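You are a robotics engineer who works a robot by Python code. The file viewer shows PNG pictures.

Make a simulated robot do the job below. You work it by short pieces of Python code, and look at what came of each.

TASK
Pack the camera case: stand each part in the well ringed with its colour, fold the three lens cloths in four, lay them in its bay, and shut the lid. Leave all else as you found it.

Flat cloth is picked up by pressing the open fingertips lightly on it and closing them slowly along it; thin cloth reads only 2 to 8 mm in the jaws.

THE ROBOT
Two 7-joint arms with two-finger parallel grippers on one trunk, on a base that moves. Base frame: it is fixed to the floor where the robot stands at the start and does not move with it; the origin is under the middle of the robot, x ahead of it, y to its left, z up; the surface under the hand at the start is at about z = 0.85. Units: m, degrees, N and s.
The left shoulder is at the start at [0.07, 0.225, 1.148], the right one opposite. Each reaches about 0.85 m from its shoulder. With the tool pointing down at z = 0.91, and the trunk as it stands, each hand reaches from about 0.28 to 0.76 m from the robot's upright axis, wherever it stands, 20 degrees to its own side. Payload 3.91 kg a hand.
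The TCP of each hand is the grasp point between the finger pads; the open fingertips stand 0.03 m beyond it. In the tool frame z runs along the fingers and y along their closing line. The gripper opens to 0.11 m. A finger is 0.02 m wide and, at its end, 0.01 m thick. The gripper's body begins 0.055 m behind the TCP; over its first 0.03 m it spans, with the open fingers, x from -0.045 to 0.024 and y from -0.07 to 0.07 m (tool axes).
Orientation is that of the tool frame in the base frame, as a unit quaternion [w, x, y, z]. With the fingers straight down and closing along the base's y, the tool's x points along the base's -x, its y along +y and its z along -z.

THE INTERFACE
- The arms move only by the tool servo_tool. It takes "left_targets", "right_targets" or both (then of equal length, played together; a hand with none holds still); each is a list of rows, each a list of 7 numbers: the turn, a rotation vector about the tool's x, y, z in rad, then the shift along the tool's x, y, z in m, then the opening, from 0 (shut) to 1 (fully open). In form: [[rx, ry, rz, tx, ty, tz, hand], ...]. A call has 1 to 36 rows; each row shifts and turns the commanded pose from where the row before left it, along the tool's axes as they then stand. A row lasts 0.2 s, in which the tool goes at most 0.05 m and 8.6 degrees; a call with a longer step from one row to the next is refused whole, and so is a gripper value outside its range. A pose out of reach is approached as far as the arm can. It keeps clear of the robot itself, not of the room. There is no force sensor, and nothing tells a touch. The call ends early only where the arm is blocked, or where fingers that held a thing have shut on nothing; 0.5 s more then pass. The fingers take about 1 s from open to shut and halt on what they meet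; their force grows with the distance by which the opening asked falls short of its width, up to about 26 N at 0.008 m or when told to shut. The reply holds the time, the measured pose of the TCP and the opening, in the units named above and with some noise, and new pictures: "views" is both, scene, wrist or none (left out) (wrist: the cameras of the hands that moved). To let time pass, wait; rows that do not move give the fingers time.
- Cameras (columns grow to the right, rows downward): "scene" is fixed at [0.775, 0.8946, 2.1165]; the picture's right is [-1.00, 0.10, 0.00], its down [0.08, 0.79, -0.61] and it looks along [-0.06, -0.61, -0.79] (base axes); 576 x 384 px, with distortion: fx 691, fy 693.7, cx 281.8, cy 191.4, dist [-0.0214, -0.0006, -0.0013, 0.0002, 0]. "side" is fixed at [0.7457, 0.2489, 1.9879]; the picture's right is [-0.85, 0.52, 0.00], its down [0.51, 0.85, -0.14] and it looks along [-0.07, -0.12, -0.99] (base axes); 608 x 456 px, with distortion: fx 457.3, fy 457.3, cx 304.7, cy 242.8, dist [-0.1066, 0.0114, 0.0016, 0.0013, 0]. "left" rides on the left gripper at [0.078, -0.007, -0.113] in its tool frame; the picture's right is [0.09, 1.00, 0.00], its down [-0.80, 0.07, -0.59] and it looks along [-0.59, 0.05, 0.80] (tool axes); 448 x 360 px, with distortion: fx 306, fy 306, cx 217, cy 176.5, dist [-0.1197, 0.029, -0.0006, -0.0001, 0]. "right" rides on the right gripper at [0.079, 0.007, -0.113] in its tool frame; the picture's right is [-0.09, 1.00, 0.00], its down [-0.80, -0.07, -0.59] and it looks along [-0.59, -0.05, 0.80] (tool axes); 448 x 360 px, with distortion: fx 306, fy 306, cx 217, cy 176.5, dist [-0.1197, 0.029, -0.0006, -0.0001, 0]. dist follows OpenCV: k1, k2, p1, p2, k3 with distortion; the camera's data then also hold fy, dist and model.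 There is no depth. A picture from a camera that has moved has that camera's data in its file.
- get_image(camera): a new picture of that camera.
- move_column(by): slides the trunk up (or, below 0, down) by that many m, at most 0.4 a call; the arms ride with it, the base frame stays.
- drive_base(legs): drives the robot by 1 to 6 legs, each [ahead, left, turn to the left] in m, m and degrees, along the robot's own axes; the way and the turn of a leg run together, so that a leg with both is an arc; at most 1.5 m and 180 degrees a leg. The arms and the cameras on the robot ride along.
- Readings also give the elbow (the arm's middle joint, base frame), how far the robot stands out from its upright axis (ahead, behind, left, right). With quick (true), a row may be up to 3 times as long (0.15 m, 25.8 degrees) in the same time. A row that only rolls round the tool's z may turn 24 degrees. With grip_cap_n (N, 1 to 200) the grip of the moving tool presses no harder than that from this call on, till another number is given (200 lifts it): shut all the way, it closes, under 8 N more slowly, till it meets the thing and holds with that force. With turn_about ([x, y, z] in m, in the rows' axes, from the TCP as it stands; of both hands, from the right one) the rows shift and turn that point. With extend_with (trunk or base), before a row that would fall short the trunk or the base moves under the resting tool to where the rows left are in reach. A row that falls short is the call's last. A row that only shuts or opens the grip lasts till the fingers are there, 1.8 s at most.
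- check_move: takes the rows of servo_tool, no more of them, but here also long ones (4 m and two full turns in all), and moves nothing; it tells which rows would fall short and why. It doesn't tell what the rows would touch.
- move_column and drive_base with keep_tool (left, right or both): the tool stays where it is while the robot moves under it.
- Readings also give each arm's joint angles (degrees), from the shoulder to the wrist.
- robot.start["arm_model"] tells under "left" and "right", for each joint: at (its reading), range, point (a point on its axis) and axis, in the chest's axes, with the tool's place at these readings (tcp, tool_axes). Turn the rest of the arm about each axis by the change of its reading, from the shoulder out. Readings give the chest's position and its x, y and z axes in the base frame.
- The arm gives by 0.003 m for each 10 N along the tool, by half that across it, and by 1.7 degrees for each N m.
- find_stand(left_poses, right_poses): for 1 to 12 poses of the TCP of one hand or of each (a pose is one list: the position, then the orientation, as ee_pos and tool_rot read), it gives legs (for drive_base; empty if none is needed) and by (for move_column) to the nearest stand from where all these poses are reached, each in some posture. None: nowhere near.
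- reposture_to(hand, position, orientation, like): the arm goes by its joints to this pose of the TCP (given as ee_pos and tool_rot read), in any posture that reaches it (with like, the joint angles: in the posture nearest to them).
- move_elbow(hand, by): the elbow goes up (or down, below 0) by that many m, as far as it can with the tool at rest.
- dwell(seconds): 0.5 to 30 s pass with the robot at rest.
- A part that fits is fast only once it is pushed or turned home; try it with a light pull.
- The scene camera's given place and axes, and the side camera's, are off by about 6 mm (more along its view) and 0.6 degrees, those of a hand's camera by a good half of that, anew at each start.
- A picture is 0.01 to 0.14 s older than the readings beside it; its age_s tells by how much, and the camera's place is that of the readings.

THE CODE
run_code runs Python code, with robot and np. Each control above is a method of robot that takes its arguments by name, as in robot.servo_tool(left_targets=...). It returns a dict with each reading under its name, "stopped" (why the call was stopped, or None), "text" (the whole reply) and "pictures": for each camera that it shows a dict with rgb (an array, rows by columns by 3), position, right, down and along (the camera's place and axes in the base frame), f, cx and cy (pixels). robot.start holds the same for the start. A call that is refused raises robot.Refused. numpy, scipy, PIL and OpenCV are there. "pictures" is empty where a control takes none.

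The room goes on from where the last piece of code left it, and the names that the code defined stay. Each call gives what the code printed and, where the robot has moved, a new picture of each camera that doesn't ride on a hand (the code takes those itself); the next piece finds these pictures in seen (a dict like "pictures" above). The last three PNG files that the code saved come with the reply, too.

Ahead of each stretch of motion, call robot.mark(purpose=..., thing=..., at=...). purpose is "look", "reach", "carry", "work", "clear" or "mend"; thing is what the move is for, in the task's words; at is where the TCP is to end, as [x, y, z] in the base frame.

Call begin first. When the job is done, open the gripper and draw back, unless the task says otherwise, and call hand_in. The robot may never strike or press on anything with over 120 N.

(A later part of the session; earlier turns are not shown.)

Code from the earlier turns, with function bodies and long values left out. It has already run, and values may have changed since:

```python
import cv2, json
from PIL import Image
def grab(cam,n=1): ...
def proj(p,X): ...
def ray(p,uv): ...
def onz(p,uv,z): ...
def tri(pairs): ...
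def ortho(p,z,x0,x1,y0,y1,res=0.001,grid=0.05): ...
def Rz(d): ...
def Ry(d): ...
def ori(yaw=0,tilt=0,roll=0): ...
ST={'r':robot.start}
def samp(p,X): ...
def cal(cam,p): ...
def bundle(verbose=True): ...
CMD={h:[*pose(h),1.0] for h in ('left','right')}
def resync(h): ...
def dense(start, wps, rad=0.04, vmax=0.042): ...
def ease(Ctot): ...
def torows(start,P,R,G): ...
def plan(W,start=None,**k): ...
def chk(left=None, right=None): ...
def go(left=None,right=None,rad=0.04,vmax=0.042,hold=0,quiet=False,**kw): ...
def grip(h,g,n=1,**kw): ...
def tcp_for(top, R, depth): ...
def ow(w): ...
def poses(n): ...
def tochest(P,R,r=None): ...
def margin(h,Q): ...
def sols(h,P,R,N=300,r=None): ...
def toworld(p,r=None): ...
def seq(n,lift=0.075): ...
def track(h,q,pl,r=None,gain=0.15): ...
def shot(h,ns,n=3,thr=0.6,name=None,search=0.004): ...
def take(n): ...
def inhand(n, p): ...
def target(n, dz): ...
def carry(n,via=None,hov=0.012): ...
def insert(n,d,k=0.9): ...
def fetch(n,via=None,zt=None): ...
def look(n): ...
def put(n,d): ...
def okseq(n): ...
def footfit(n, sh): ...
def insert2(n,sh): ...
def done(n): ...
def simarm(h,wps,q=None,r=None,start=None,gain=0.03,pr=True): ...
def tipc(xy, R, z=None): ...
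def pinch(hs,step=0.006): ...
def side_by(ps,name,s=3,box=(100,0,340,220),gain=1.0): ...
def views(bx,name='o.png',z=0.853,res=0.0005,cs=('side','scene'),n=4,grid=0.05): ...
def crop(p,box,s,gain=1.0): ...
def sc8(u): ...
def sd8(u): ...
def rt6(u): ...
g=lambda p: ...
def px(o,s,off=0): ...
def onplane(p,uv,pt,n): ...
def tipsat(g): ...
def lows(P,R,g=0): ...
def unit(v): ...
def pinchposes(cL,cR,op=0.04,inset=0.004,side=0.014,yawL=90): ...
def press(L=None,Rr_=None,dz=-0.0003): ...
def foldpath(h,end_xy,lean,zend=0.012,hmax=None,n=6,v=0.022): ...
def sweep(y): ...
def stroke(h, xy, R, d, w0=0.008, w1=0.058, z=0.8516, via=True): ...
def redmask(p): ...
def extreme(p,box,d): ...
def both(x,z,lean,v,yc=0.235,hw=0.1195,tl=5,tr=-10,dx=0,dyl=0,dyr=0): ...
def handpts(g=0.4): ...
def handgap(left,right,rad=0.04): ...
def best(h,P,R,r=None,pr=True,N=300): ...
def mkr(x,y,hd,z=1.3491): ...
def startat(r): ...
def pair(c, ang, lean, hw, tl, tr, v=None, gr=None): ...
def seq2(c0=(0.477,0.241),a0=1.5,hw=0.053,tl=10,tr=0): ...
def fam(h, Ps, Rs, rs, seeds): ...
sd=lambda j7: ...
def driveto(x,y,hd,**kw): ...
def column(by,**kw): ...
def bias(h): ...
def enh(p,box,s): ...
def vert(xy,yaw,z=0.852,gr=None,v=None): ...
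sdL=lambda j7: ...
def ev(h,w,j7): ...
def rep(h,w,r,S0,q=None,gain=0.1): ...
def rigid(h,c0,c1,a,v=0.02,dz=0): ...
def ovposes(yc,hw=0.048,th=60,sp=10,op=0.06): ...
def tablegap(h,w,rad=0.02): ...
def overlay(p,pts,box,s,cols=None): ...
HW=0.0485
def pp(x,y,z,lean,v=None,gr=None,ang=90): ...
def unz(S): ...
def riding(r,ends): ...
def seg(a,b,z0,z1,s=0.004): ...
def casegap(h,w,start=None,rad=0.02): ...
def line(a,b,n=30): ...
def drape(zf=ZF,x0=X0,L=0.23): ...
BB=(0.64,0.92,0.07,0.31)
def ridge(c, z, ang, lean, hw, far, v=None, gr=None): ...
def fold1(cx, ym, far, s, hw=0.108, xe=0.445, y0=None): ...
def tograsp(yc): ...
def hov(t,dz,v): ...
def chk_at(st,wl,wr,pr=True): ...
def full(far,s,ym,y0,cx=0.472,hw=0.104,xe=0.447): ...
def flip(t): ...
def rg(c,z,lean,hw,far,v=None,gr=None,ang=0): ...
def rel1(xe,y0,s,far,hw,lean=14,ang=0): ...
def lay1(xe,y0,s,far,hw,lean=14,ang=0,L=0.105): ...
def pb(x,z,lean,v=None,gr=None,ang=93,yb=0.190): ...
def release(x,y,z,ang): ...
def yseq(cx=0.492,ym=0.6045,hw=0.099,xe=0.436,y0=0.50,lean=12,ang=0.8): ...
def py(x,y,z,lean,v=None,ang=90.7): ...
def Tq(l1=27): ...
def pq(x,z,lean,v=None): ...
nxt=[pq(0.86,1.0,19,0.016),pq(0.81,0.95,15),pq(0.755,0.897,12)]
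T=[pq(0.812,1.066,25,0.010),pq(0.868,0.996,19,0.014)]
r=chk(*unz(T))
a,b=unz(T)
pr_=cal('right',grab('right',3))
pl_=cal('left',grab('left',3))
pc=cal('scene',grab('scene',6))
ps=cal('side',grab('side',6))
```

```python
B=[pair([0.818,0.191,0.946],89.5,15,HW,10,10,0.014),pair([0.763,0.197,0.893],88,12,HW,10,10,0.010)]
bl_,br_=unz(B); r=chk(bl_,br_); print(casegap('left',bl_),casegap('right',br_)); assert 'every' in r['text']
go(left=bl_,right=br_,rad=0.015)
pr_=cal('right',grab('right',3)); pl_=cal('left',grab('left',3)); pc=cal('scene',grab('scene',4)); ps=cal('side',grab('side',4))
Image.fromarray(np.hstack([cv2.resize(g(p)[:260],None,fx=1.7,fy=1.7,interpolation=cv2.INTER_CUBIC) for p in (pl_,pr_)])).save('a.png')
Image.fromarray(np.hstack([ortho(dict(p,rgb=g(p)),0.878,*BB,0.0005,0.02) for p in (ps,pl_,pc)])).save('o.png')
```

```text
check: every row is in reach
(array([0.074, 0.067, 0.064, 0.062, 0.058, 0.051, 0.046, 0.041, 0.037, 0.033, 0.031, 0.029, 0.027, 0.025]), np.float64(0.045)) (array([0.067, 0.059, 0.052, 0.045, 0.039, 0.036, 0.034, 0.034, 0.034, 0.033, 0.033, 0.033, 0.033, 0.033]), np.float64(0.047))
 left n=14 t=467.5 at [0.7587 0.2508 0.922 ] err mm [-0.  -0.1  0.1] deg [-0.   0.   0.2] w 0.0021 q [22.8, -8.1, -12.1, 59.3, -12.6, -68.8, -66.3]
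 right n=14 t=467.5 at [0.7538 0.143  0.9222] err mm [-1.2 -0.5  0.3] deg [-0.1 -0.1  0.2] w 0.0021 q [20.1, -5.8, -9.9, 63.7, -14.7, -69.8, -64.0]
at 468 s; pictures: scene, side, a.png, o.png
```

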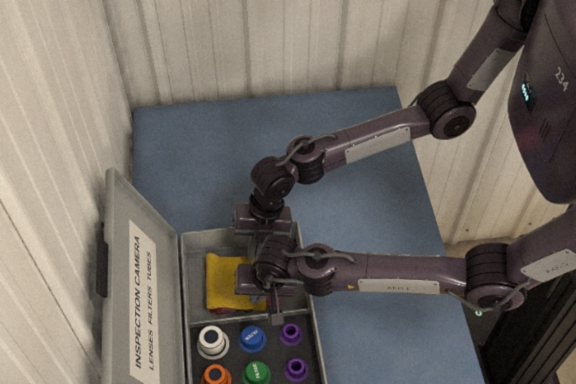

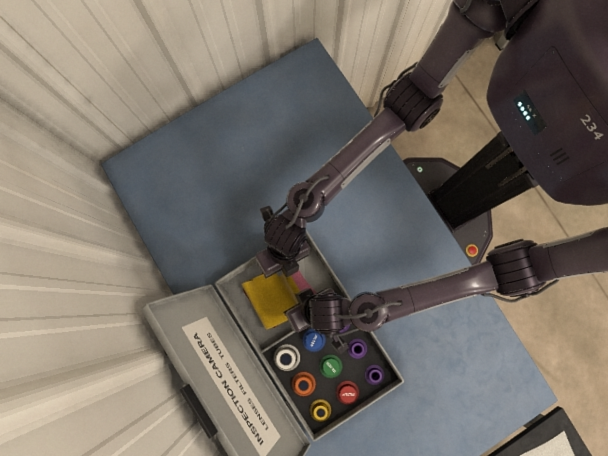

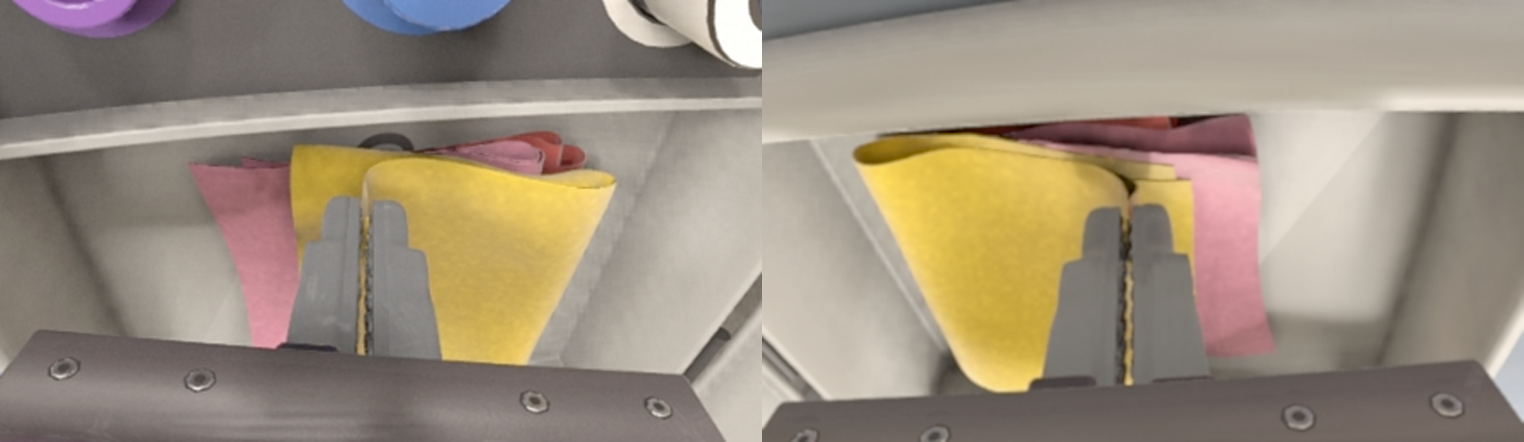

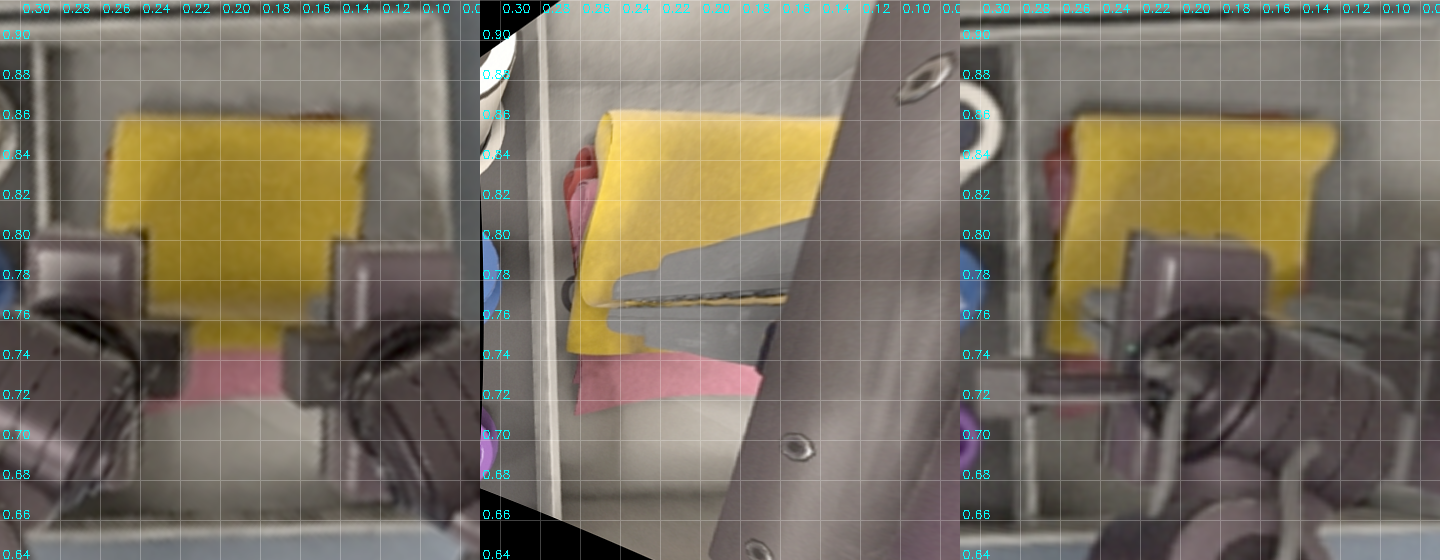

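```python
Rl_=release(0.763,0.197,0.893,88); Rl_[-1]=pair([0.69,0.205,1.03],90,28,HW+0.05,10,10,0.035)
wl,wr=unz(Rl_); r=chk(wl,wr); print(casegap('left',wl,rad=0.008),casegap('right',wr,rad=0.008)); assert 'every' in r['text']
robot.mark(purpose='clear',thing='yellow lens cloth',at=[float(v) for v in wl[-1][0]])
go(left=wl,right=wr,rad=0.008); print(ST['r']['right_elbow'])
pr_=cal('right',grab('right',4)); pl_=cal('left',grab('left',4))
Image.fromarray(np.hstack([crop(dict(rgb=g(pl_)),(150,0,350,180),4),crop(dict(rgb=g(pr_)),(70,0,270,180),4)])).save('a.png')
S=views(BB,'o.png',z=0.88,res=0.0004,grid=0.02,n=6)
```

```text
check: every row is in reach
(array([0.025, 0.024, 0.024, 0.025, 0.025, 0.026, 0.035, 0.052, 0.066, 0.072, 0.085, 0.094]), np.float64(0.096)) (array([0.033, 0.033, 0.033, 0.034, 0.034, 0.035, 0.038, 0.044, 0.056, 0.067, 0.084, 0.093]), np.float64(0.107))
 left n=12 t=470.4 at [0.6765 0.3086 1.0561] err mm [ 0.4 -0.1  0. ] deg [-0.1  0.2 -0.2] w 0.0248 q [-2.7, -0.5, -11.5, 110.2, -17.6, -77.9, -63.1]
 right n=12 t=470.4 at [0.6756 0.1005 1.0572] err mm [-0.5 -0.8  1.1] deg [-0.1  0.1  0.1] w 0.0258 q [-3.4, -2.1, -7.1, 110.9, -22.5, -78.1, -63.2]
[0.247, 0.003, 1.133]
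at 470 s; pictures: scene, side, a.png, o.png
```

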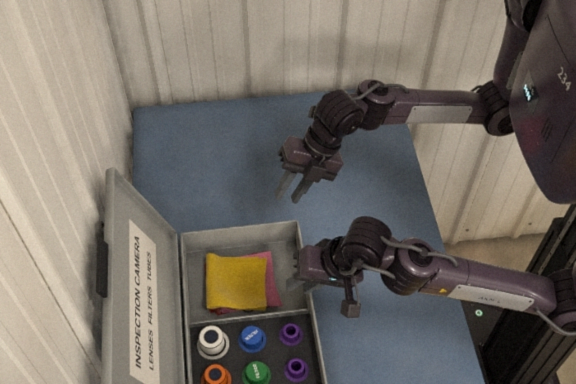

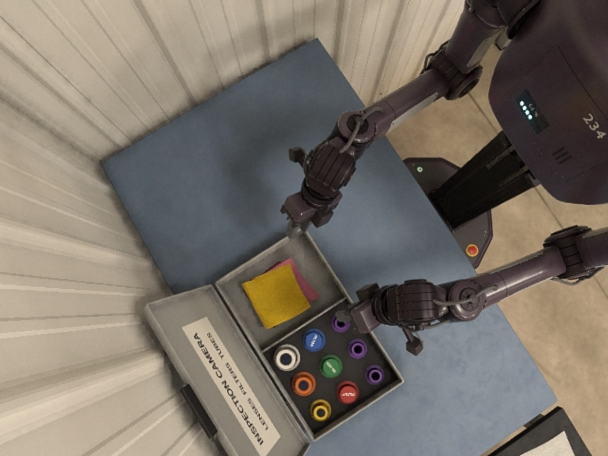

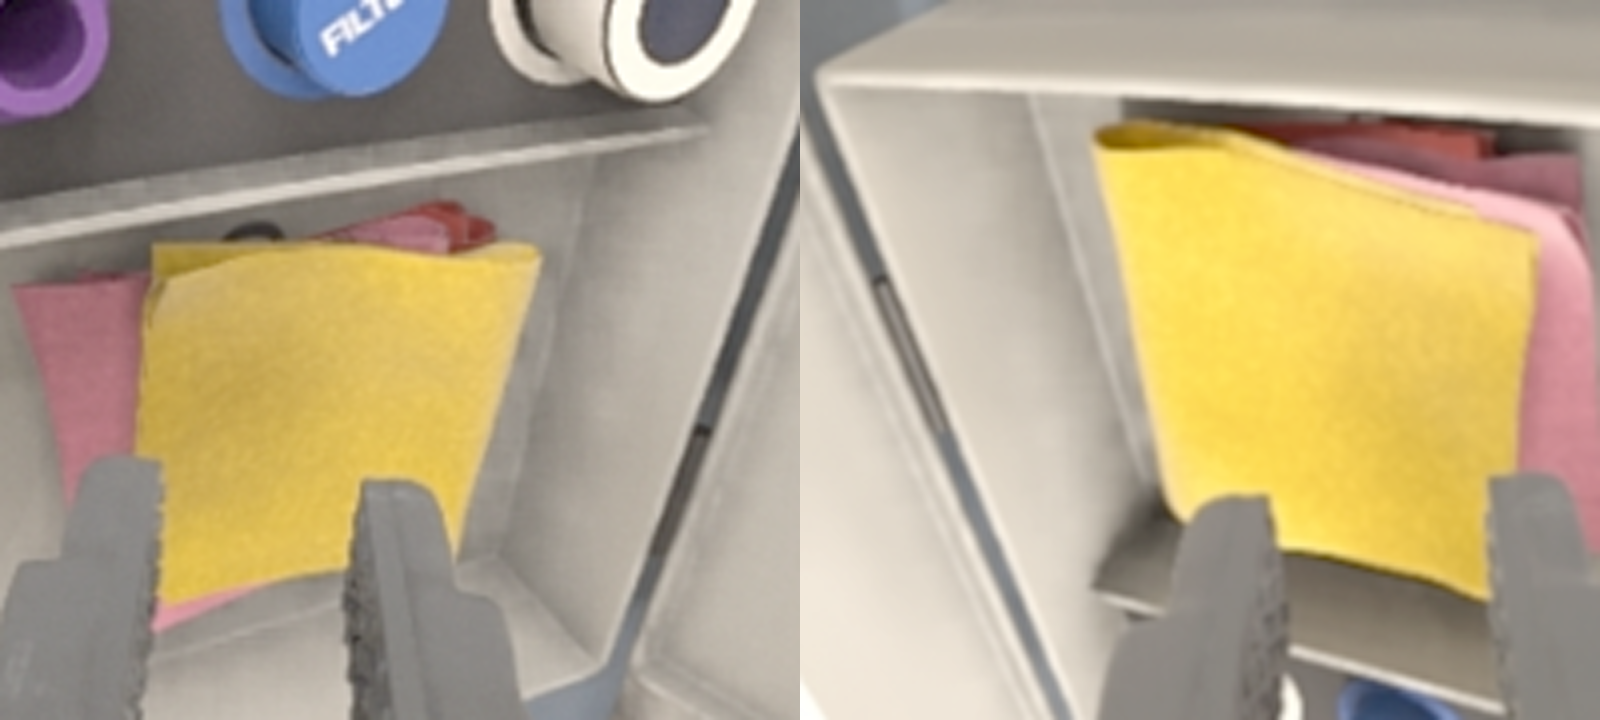

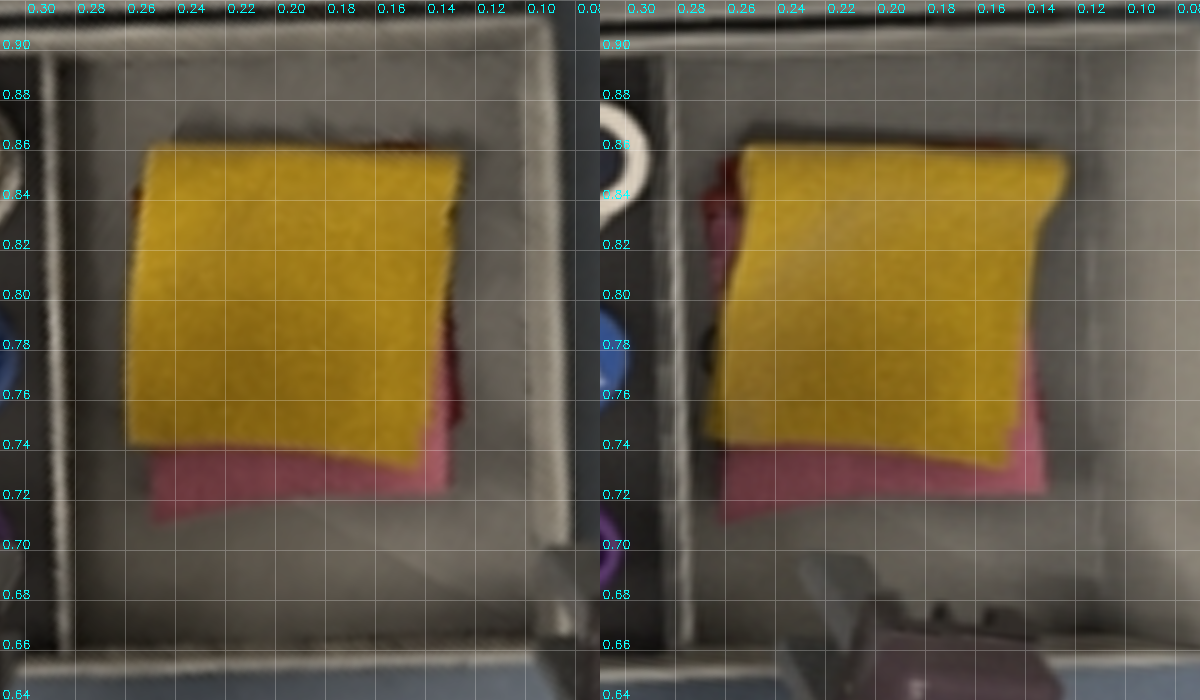

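```python
pc=cal('scene',grab('scene',10)); ps=cal('side',grab('side',10))
Image.fromarray(crop(dict(rgb=g(ps)),(130,260,340,456),6)).save('a.png')
Image.fromarray(crop(dict(rgb=g(pc)),(85,160,215,384),5)).save('b.png')
Image.fromarray(np.hstack([cv2.resize(g(p)[:260],None,fx=1.7,fy=1.7,interpolation=cv2.INTER_CUBIC) for p in (pl_,pr_)])).save('o.png')
```

```text
at 470 s; pictures: a.png, b.png, o.png
```

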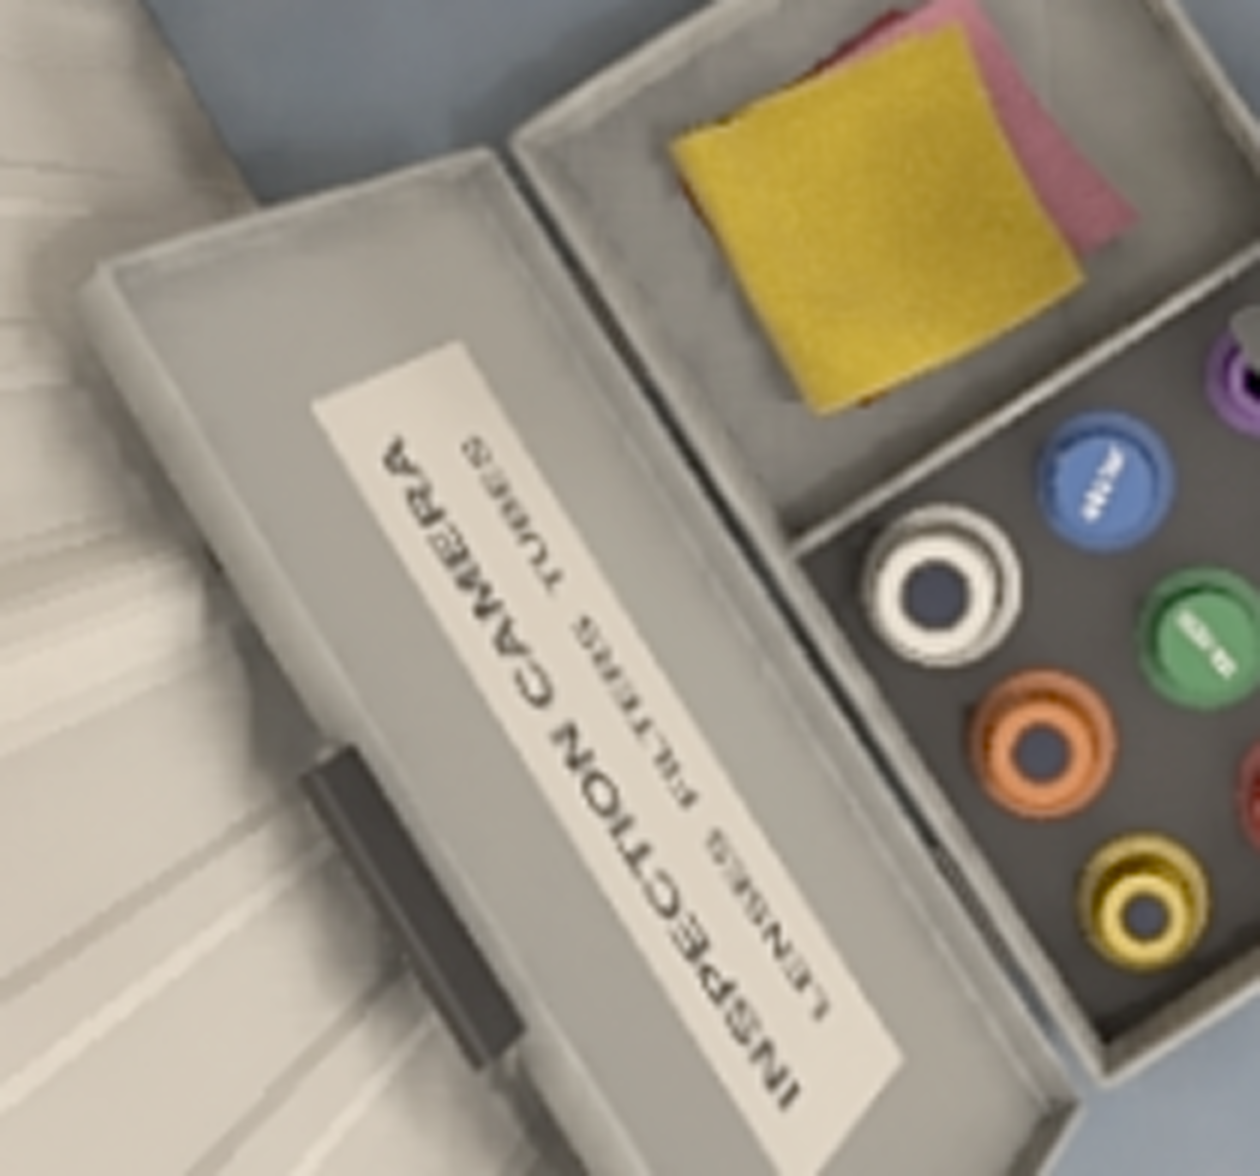

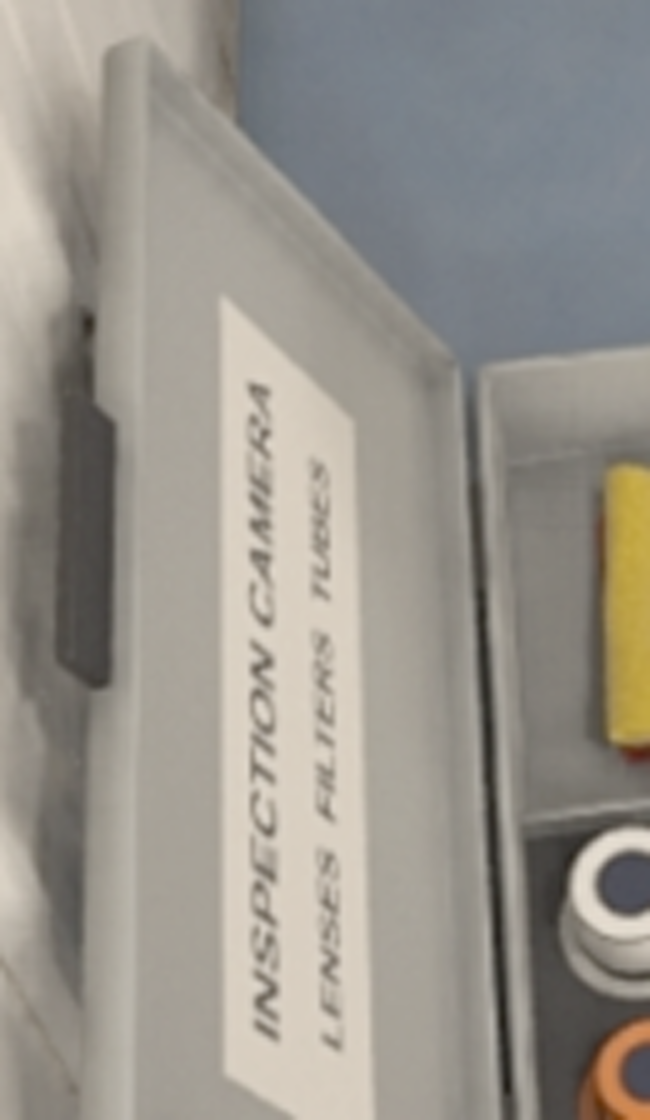

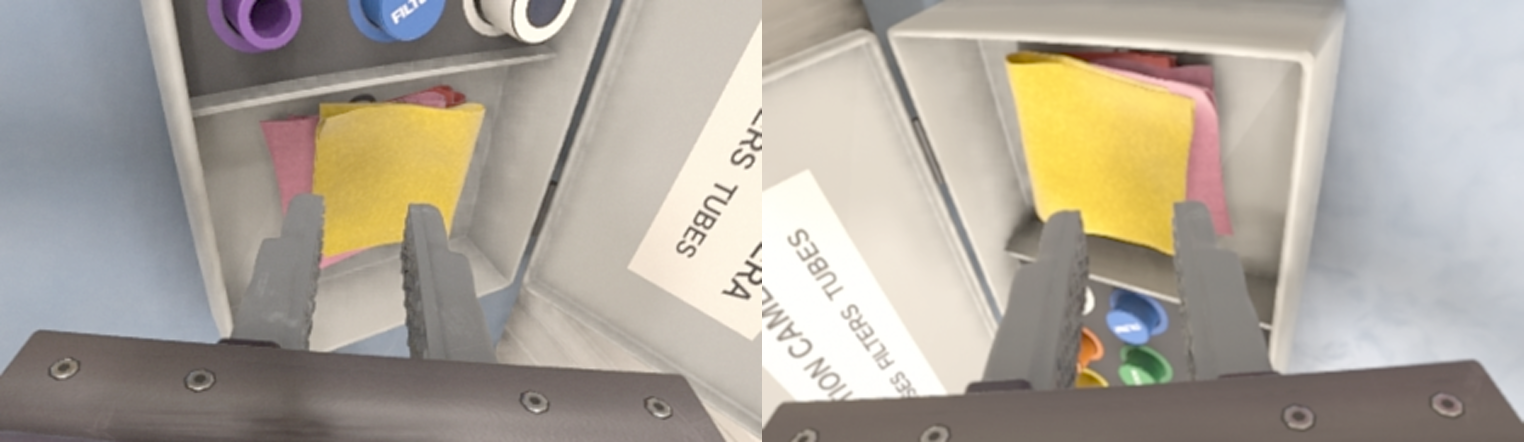

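```python
fs=px((130,260),6); fc=px((85,160),5)
for n,a_,b_ in [('rim top right',(103,268),(148,40)),('back top right',(80,298),(106,52)),('rim bottom right',(490,148),(461,366)),('lip base right',(353,745),(115,425)),('lip tip right front',(322,770),(85,398)),('lip tip right back',(300,778),(62,398)),('lip base left',(525,1030),(110,685)),('lip tip left front',(500,1060),(76,660)),('lip tip left back',(482,1070),(55,660)),('label top right',(311,403),(221,294)),('label bottom right',(460,340),(354,419)),('case back right',(512,140),(480,368))]:
    P,res=tri([(ps,fs(a_)),(pc,fc(b_))]); print(n,P,np.round(np.abs(res).max(),1))
print('hinge knuckle',tri([(pl_,(325,107.6)),(pr_,(107.6,109))]))
Image.fromarray(np.hstack([enh(pl_,(290,60,370,190),6),enh(pr_,(55,10,135,140),6)])).save('a.png')
print('wall',tri([(ps,fs((135,0))),(pc,fc((240,0)))]))
print(onz(ps,fs((135,0)),0.85),onz(ps,fs((258,200)),0.85),onz(pc,fc((240,20)),0.85))
```

```text
rim top right [0.9985 0.1008 1.1566] 0.4
back top right [1.0115 0.1046 1.1555] 0.7
rim bottom right [0.9143 0.0966 0.9247] 0.2
lip base right [1.0025 0.2634 1.1556] 0.3
lip tip right front [1.0082 0.2647 1.1749] 0.3
lip tip right back [1.0157 0.2634 1.174 ] 0.1
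lip base left [0.9994 0.3613 1.1568] 0.4
lip tip left front [1.0051 0.3624 1.1759] 0.2
lip tip left back [1.0112 0.3621 1.1765] 0.3
label top right [0.9831 0.1615 1.0814] 0.1
label bottom right [0.9483 0.1606 0.9896] 0.1
case back right [0.906  0.0982 0.9243] 0.0
hinge knuckle (array([0.9031, 0.2062, 0.9265]), [array([-1.2, -0.4]), array([-1.2,  0.4])])
wall (array([0.9786, 0.0089, 1.0638]), [array([-2.1,  0.9]), array([2.3, 0.4])])
[[ 1.0264 -0.0462  0.85  ]] [[1.0215 0.0544 0.85  ]] [[ 1.0246 -0.1606  0.85  ]]
at 470 s; pictures: a.png
```

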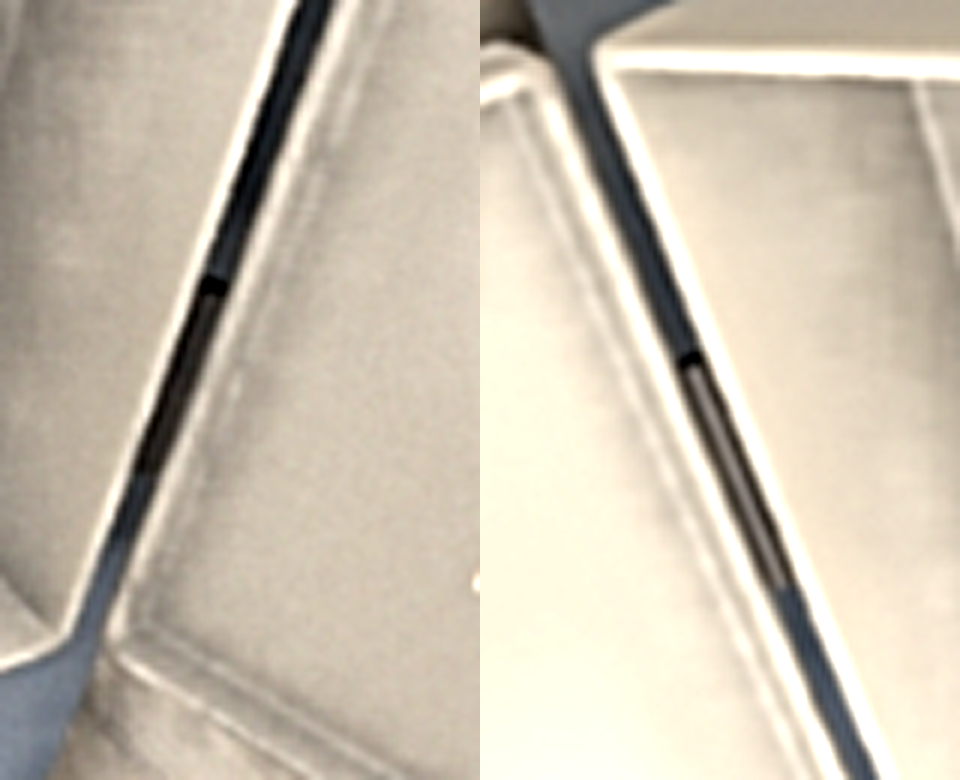

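```python
HA=1.9  # the case's turn about z
H0=np.array([0.9025,0.3128,0.9235]); AH=Rz(HA)
def lippt(al,u=0.2645,v=0.0160):
    a=np.radians(al); return H0+AH@np.array([-u*np.cos(a)+v*np.sin(a),0,u*np.sin(a)+v*np.cos(a)])
def lidpose(al,lean,yaw,gr=None,v=None,back=0):
    R=AH@Ry(-lean)@ori(yaw,0); return (lippt(al)-R[:,2]*(0.025+back),R,gr)+(() if v is None else (v,))
print(lippt(110),lippt(0))
rest=[([0.58,0.05,1.07],Ry(-25)@ori(85,8),1.0),([0.50,0.02,1.06],Ry(-20)@ori(85,8),1.0)]
for yaw in (0,180):
    for l0,l1 in ((55,60),(65,65),(50,45)):
        w=[([0.76,0.315,1.17],Ry(-42)@ori(-45 if yaw==0 else -135,4),1.0),lidpose(110,l0,yaw,1.0,back=0.06),lidpose(110,l0,yaw)]+[lidpose(a,l0+(l1-l0)*(110-a)/110,yaw) for a in np.arange(100,-1,-10)]
        wr=rest+[(None,None,None)]*(len(w)-2)
        print(yaw,l0,l1,end=' '); r=chk(w,wr); rep('left',w,ST['r'],CMD)
```

```text
[1.0079 0.3163 1.1666] [0.6381 0.304  0.9395]
0 55 60 check: every row is in reach
   left err 0.0001 margin [ 54.  12. 100.  29.  32.  39. 123.] elbow y 0.38 0.51 chest 0.03 end [-12.  16. -47.  96.  46. -22.  13.] wrist [0.452 0.298 1.047]
0 65 65 check: every row is in reach
   left err 0.0001 margin [ 49.  13. 105.  30.  39.  39. 123.] elbow y 0.38 0.49 chest 0.021 end [-16.  12. -42.  94.  43. -12.  10.] wrist [0.443 0.298 1.03 ]
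0 50 45 check: every row is in reach
   left err 0.0001 margin [ 60.  12.  98.  30.  28.  39. 123.] elbow y 0.38 0.53 chest 0.048 end [ -6.  19. -48. 102.  41. -46.  15.] wrist [0.486 0.299 1.092]
180 55 60 check: every row is in reach
   left err 0.0002 margin [75. 28.  1. 27. 27. 32. 64.] elbow y 0.44 0.64 chest 0.096 end [  63.   19. -146.   94.   57.  -76.  -91.] wrist [0.452 0.298 1.047]
180 65 65 check: every row is in reach
   left err 0.0046 margin [75. 28.  1. 30.  1. 32. 53.] elbow y 0.44 0.63 chest 0.096 end [  54.   17. -143.   86.   79.  -71. -112.] wrist [0.443 0.298 1.031]
180 50 45 check: every row is in reach
   left err 0.0 margin [75. 28. 31. 27. 40. 32. 61.] elbow y 0.44 0.63 chest 0.096 end [  56.   36. -116.  104.   11.  -67.  -78.] wrist [0.486 0.299 1.092]
at 470 s; pictures: scene, side
```

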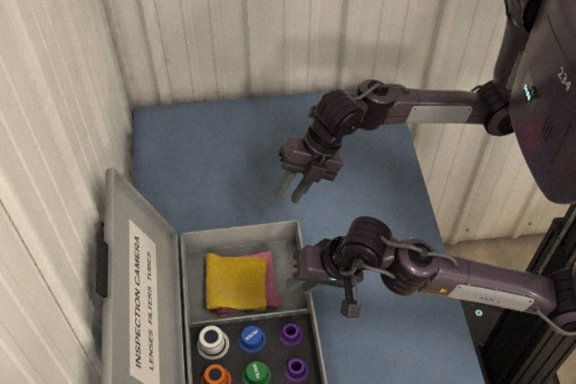

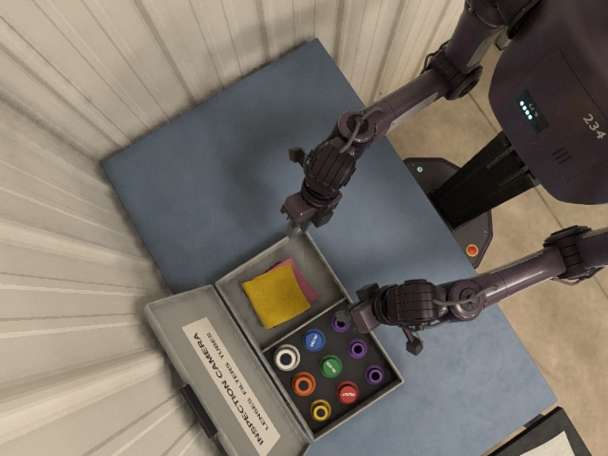

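```python
H0=np.array([0.9025,0.3093,0.9235])
def lippt(al,u=0.267,v=0.0155):
    a=np.radians(al); return H0+AH@np.array([-u*np.cos(a)+v*np.sin(a),0,u*np.sin(a)+v*np.cos(a)])
wl=[([0.77,0.312,1.18],Ry(-42)@ori(-42,4),1.0),lidpose(110,52,0,1.0,0.035,back=0.05)]
r=chk(wl,rest); print(casegap('left',wl)[1]); assert 'every' in r['text']; rep('right',rest,ST['r'],CMD)
robot.mark(purpose='reach',thing='lid',at=[float(v) for v in lidpose(110,52,0)[0]])
go(left=wl,right=rest,rad=0.06)
pl_=cal('left',grab('left',5))
def lipbox(al):
    return np.array([lippt(al,u,v)+AH@np.array([0,s*0.0495,0]) for u in (0.252,0.273) for v in (0.0115,0.019) for s in (-1,1)])
Image.fromarray(overlay(pl_,[lipbox(110)],(0,0,448,260),3)).save('a.png')
```

```text
check: every row is in reach
0.03
   right err 0.0003 margin [ 30.   1. 136.   5.  51.  33.  88.] elbow y 0.0 0.1 chest -0.005 end [-36. -22.   9. 139. -25. -82. -84.] wrist [ 0.433 -0.006  1.236]
 left n=14 t=476.0 at [0.9488 0.3106 1.2157] err mm [-0.5 -0.3  0.4] deg [0.  0.  0.1] w 0.1099 q [43.8, -11.1, -13.0, 64.9, 26.6, -56.6, -9.7]
 right n=14 t=476.0 at [0.4996 0.0199 1.0606] err mm [-0.4 -0.1  0.6] deg [0.2 0.1 0.1] w 0.1099 q [-30.9, -3.7, -14.4, 138.2, 58.9, -83.8, -137.9]
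at 476 s; pictures: scene, side, a.png
```

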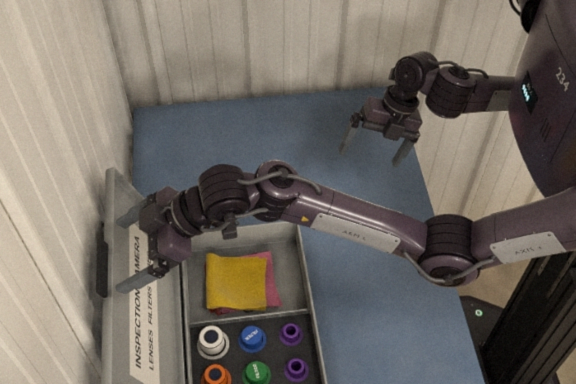

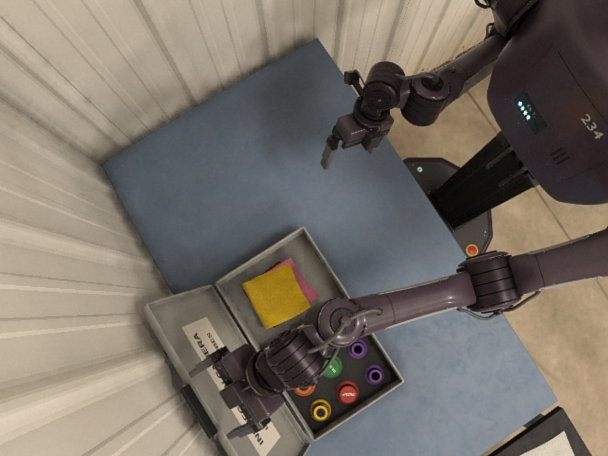

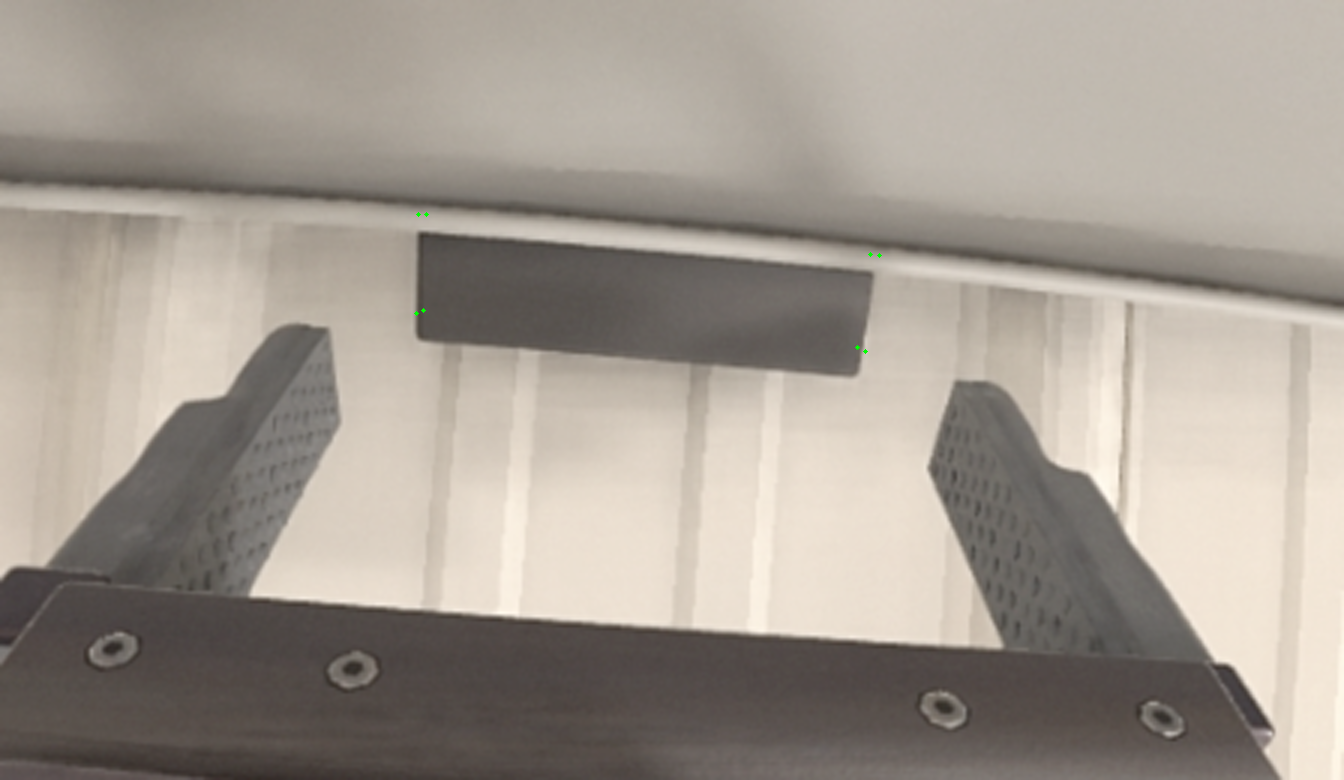

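```python
def uvof(P):
    d=AH.T@(P-H0); a=np.radians(110); return np.round([-d[0]*np.cos(a)+d[2]*np.sin(a),d[0]*np.sin(a)+d[2]*np.cos(a),d[1]],4)
def onv(p,uv,v):
    a=np.radians(110); n=AH@np.array([np.sin(a),0,np.cos(a)]); d=np.ravel(ray(p,uv)); o=np.array(p['position']); t=(v-(o-H0)@n)/(d@n); return o+t*d
f3=px((0,0),3)
for n,uv,v in [('tipR',(418,339),0.0115),('tipL',(859,376),0.0115),('rim outer',(640,251),0.001),('rim inner',(640,228),0.001)]:
    print(n,uvof(onv(pl_,f3(uv),v)))
print(tri([(pl_,f3((418,339))),(ps,fs((322,770))),(pc,fc((85,398)))]),tri([(pl_,f3((859,376))),(ps,fs((500,1060))),(pc,fc((76,660)))]))
pc2=cal('scene',grab('scene',10)); ps2=cal('side',grab('side',10))
def wallview(p,x0,z0=1.19,z1=1.25):
    ys=np.arange(0.52,0.08,-0.0004); zs=np.arange(z1,z0,-0.001); Y,Zz=np.meshgrid(ys,zs); P=np.c_[(x0-0.017*(Y-0.3)).ravel(),Y.ravel(),Zz.ravel()]
    uv=proj(p,P).reshape(Y.shape+(2,)).astype(np.float32); im=cv2.remap(p['rgb'],uv[...,0],uv[...,1],cv2.INTER_CUBIC).astype(float)
    m=np.median(im); return np.clip((im-m)*3+150,0,255).astype(np.uint8)
rows=[]
for x0 in (1.02,1.035,1.05,1.065):
    rows+=[wallview(pl_,x0,1.19,1.23),wallview(ps2,x0,1.22,1.28),wallview(pc2,x0,1.22,1.28),np.zeros((12,1100,3),np.uint8)]
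Image.fromarray(np.vstack([r_[:,:1100] for r_ in rows])).save('a.png')
```

```text
tipR [ 0.2785  0.0115 -0.0489]
tipL [0.2786 0.0115 0.0491]
rim outer [ 0.2558  0.001  -0.0022]
rim inner [ 0.2513  0.001  -0.0026]
(array([1.0069, 0.2655, 1.1805]), [array([ 1.8, -2.1]), array([0.3, 0.5]), array([-0.2, -1.5])]) (array([1.0044, 0.3625, 1.1804]), [array([ 2.1, -2. ]), array([-0.3,  0.6]), array([ 0. , -1.4])])
at 476 s; pictures: a.png
```

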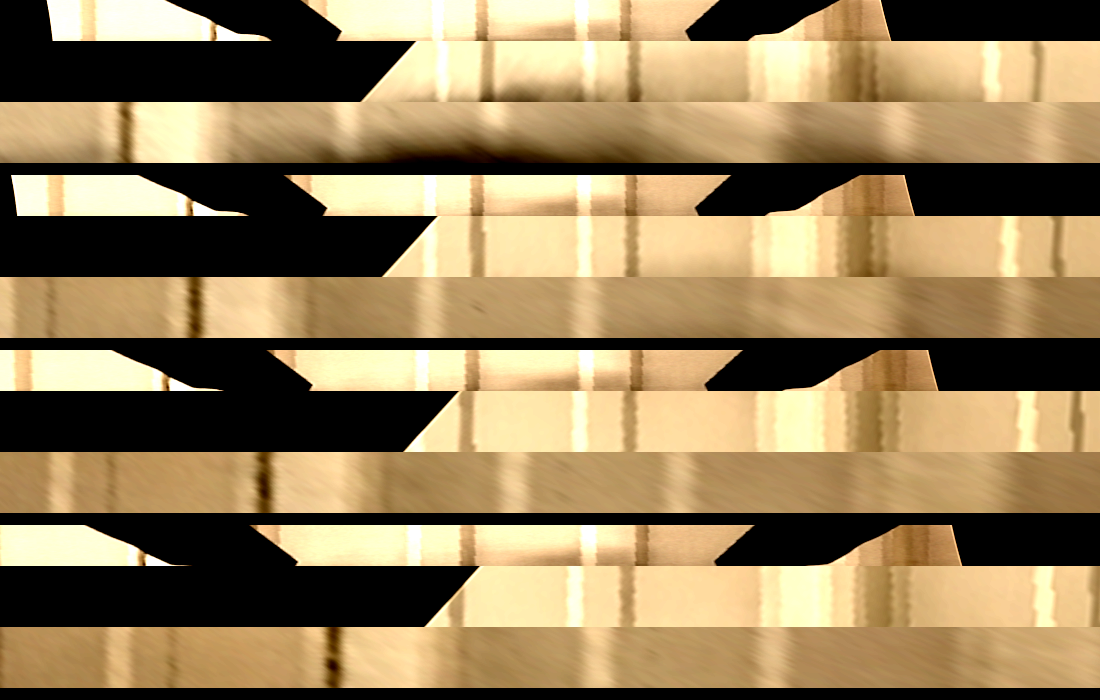

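```python
def lippt(al,u=0.2700,v=0.0155):
    a=np.radians(al); return H0+AH@np.array([-u*np.cos(a)+v*np.sin(a),0,u*np.sin(a)+v*np.cos(a)])
t=lidpose(110,52,0,1.0,0.012); print((t[0]+handpts(1.0)@t[1].T)[:,0].max())
arc=[lidpose(a,52-4*(110-a)/110,0,None,0.026 if a>8 else 0.008) for a in list(np.arange(100,9,-10))+[5,0]]
r=chk([t]+arc); assert 'every' in r['text']
go(left=[t])
p0=grab('left',2)
r=grip('left',0.0,grip_cap_n=16)
p1=grab('left',2)
Image.fromarray(np.vstack([crop(dict(rgb=g(p)),(0,60,448,220),3) for p in (p0,p1)])).save('a.png')
```

```text
1.0217141437892248
check: every row is in reach
 left n=6 t=477.7 at [0.9888 0.3122 1.1881] err mm [-0.9  0.   0.8] deg [-0.   0.2 -0. ] w 0.1099 q [51.4, -12.2, -8.3, 47.7, 20.5, -47.2, -5.6]
 grip left 0.0998 [0.9897 0.3116 1.1881] None
at 479 s; pictures: scene, side, a.png
```

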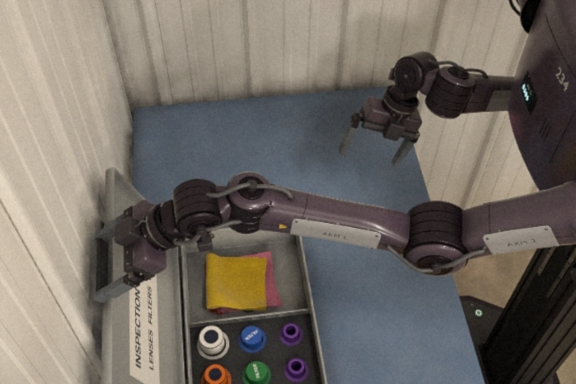

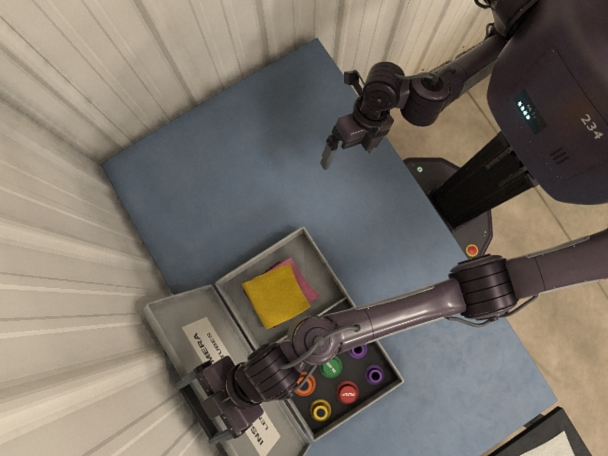

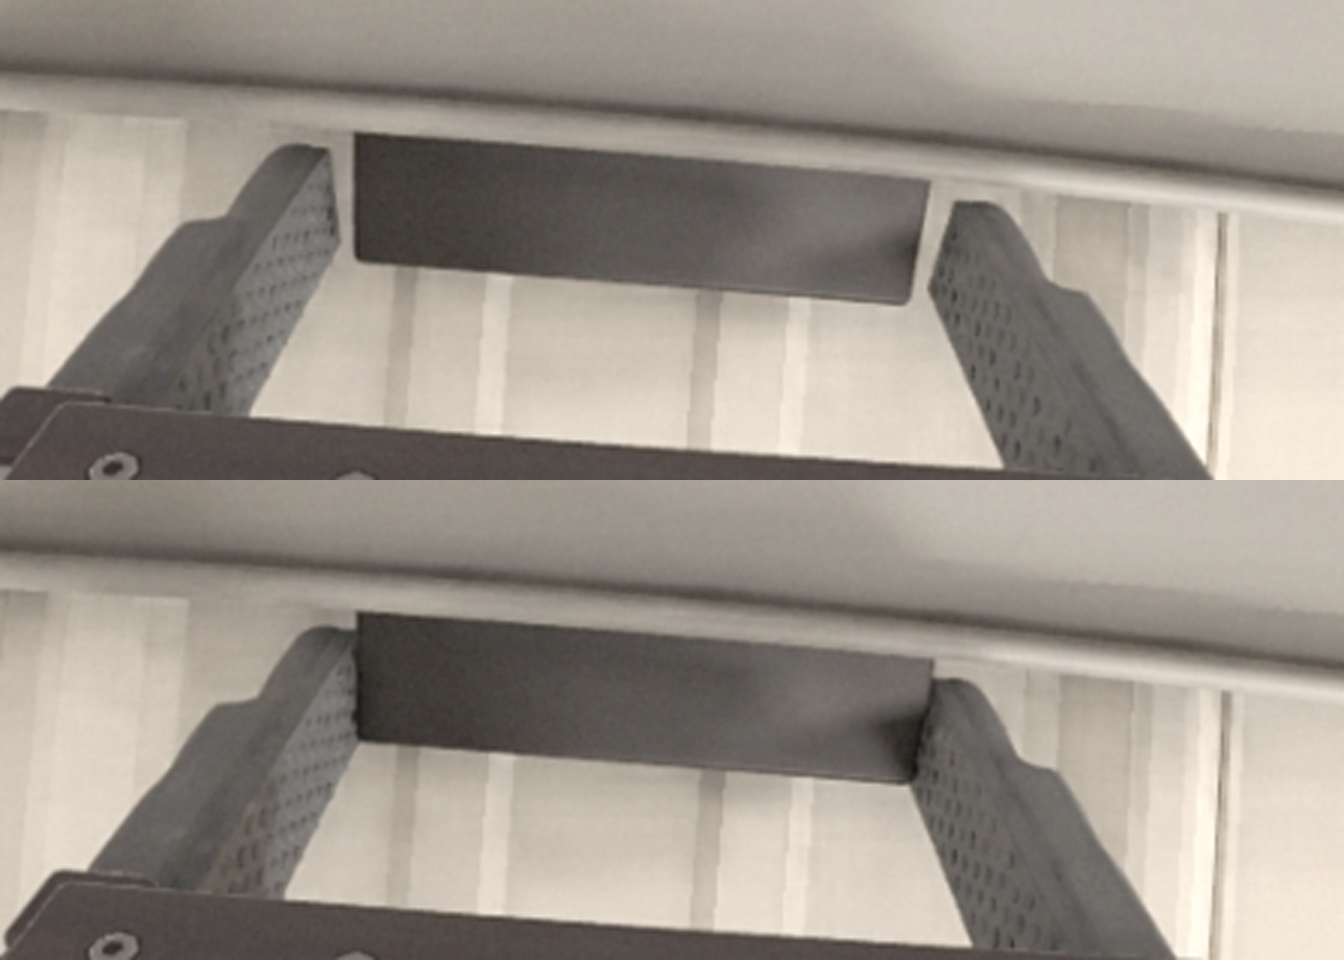

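```python
robot.mark(purpose='work',thing='lid',at=[float(v) for v in arc[-1][0]])
a1=[lidpose(a,52-4*(110-a)/110,0,None,0.018) for a in (102,94,86)]
go(left=a1,rad=0.02)
p2=cal('left',grab('left',2))
def lipbox(al): return np.array([lippt(al,u,v)+AH@np.array([0,s*0.0495,0]) for u in (0.256,0.2785) for v in (0.0115,) for s in (-1,1)])
Image.fromarray(np.vstack([crop(dict(rgb=g(p1)),(0,60,448,220),3),overlay(p2,[lipbox(86)],(0,60,448,220),3)])).save('a.png')
```

```text
left n=8 t=480.7 at [0.8793 0.3083 1.2086] err mm [-0.4 -0.2 -1. ] deg [ 0.  -0.3 -0.1] w 0.1001 q [31.9, -7.1, -21.2, 84.1, 35.7, -63.9, -13.4]
at 481 s; pictures: scene, side, a.png
```

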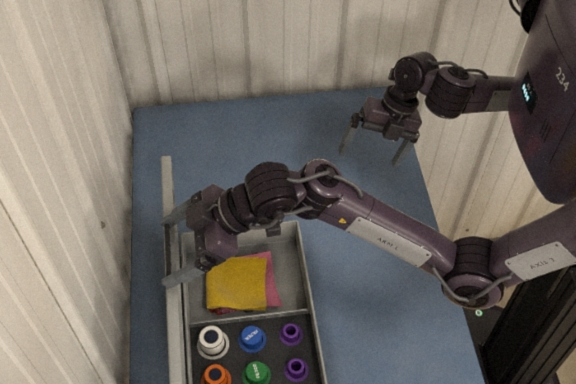

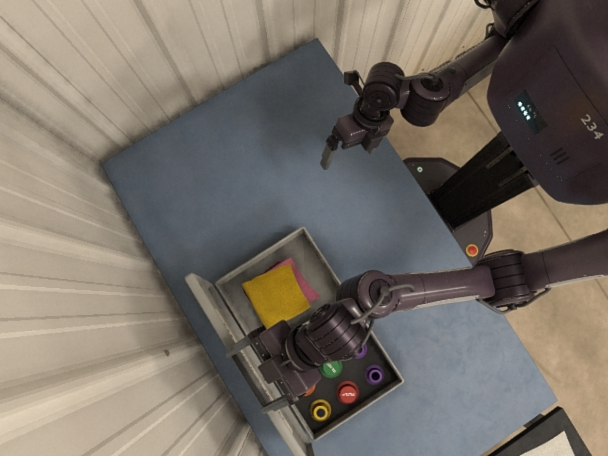

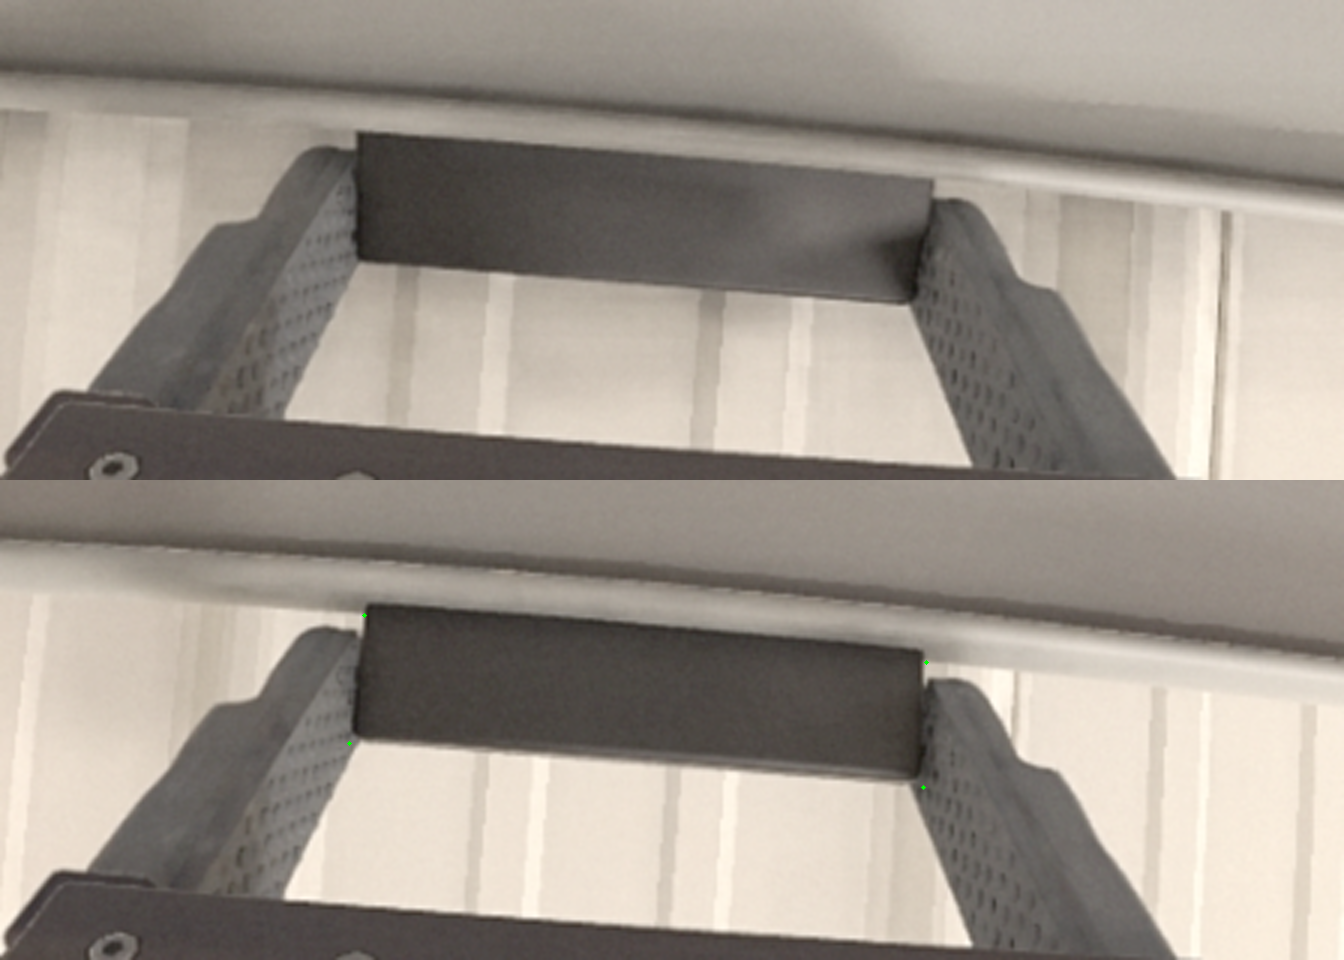

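```python
def lippt(al,u=0.268,v=0.0155):
    a=np.radians(al); return H0+AH@np.array([-u*np.cos(a)+v*np.sin(a),0,u*np.sin(a)+v*np.cos(a)])
a2=[lidpose(a,52-4*(110-a)/110,0,None,0.024 if a>8 else 0.007) for a in [78,70,62,54,46,38,30,22,15,9,4,0]]
r=chk(a2); assert 'every' in r['text']
go(left=a2,rad=0.02)
p3=cal('left',grab('left',3))
Image.fromarray(overlay(p3,[lipbox(0)],(0,0,448,240),3)).save('a.png')
```

```text
check: every row is in reach
 left n=22 t=485.4 at [0.6175 0.3005 0.9552] err mm [ 1.4  0.7 -0.5] deg [ 0.1 -0.2 -0.1] w 0.0998 q [-10.6, 15.4, -45.1, 101.2, 42.6, -38.8, 9.6]
at 485 s; pictures: scene, side, a.png
```

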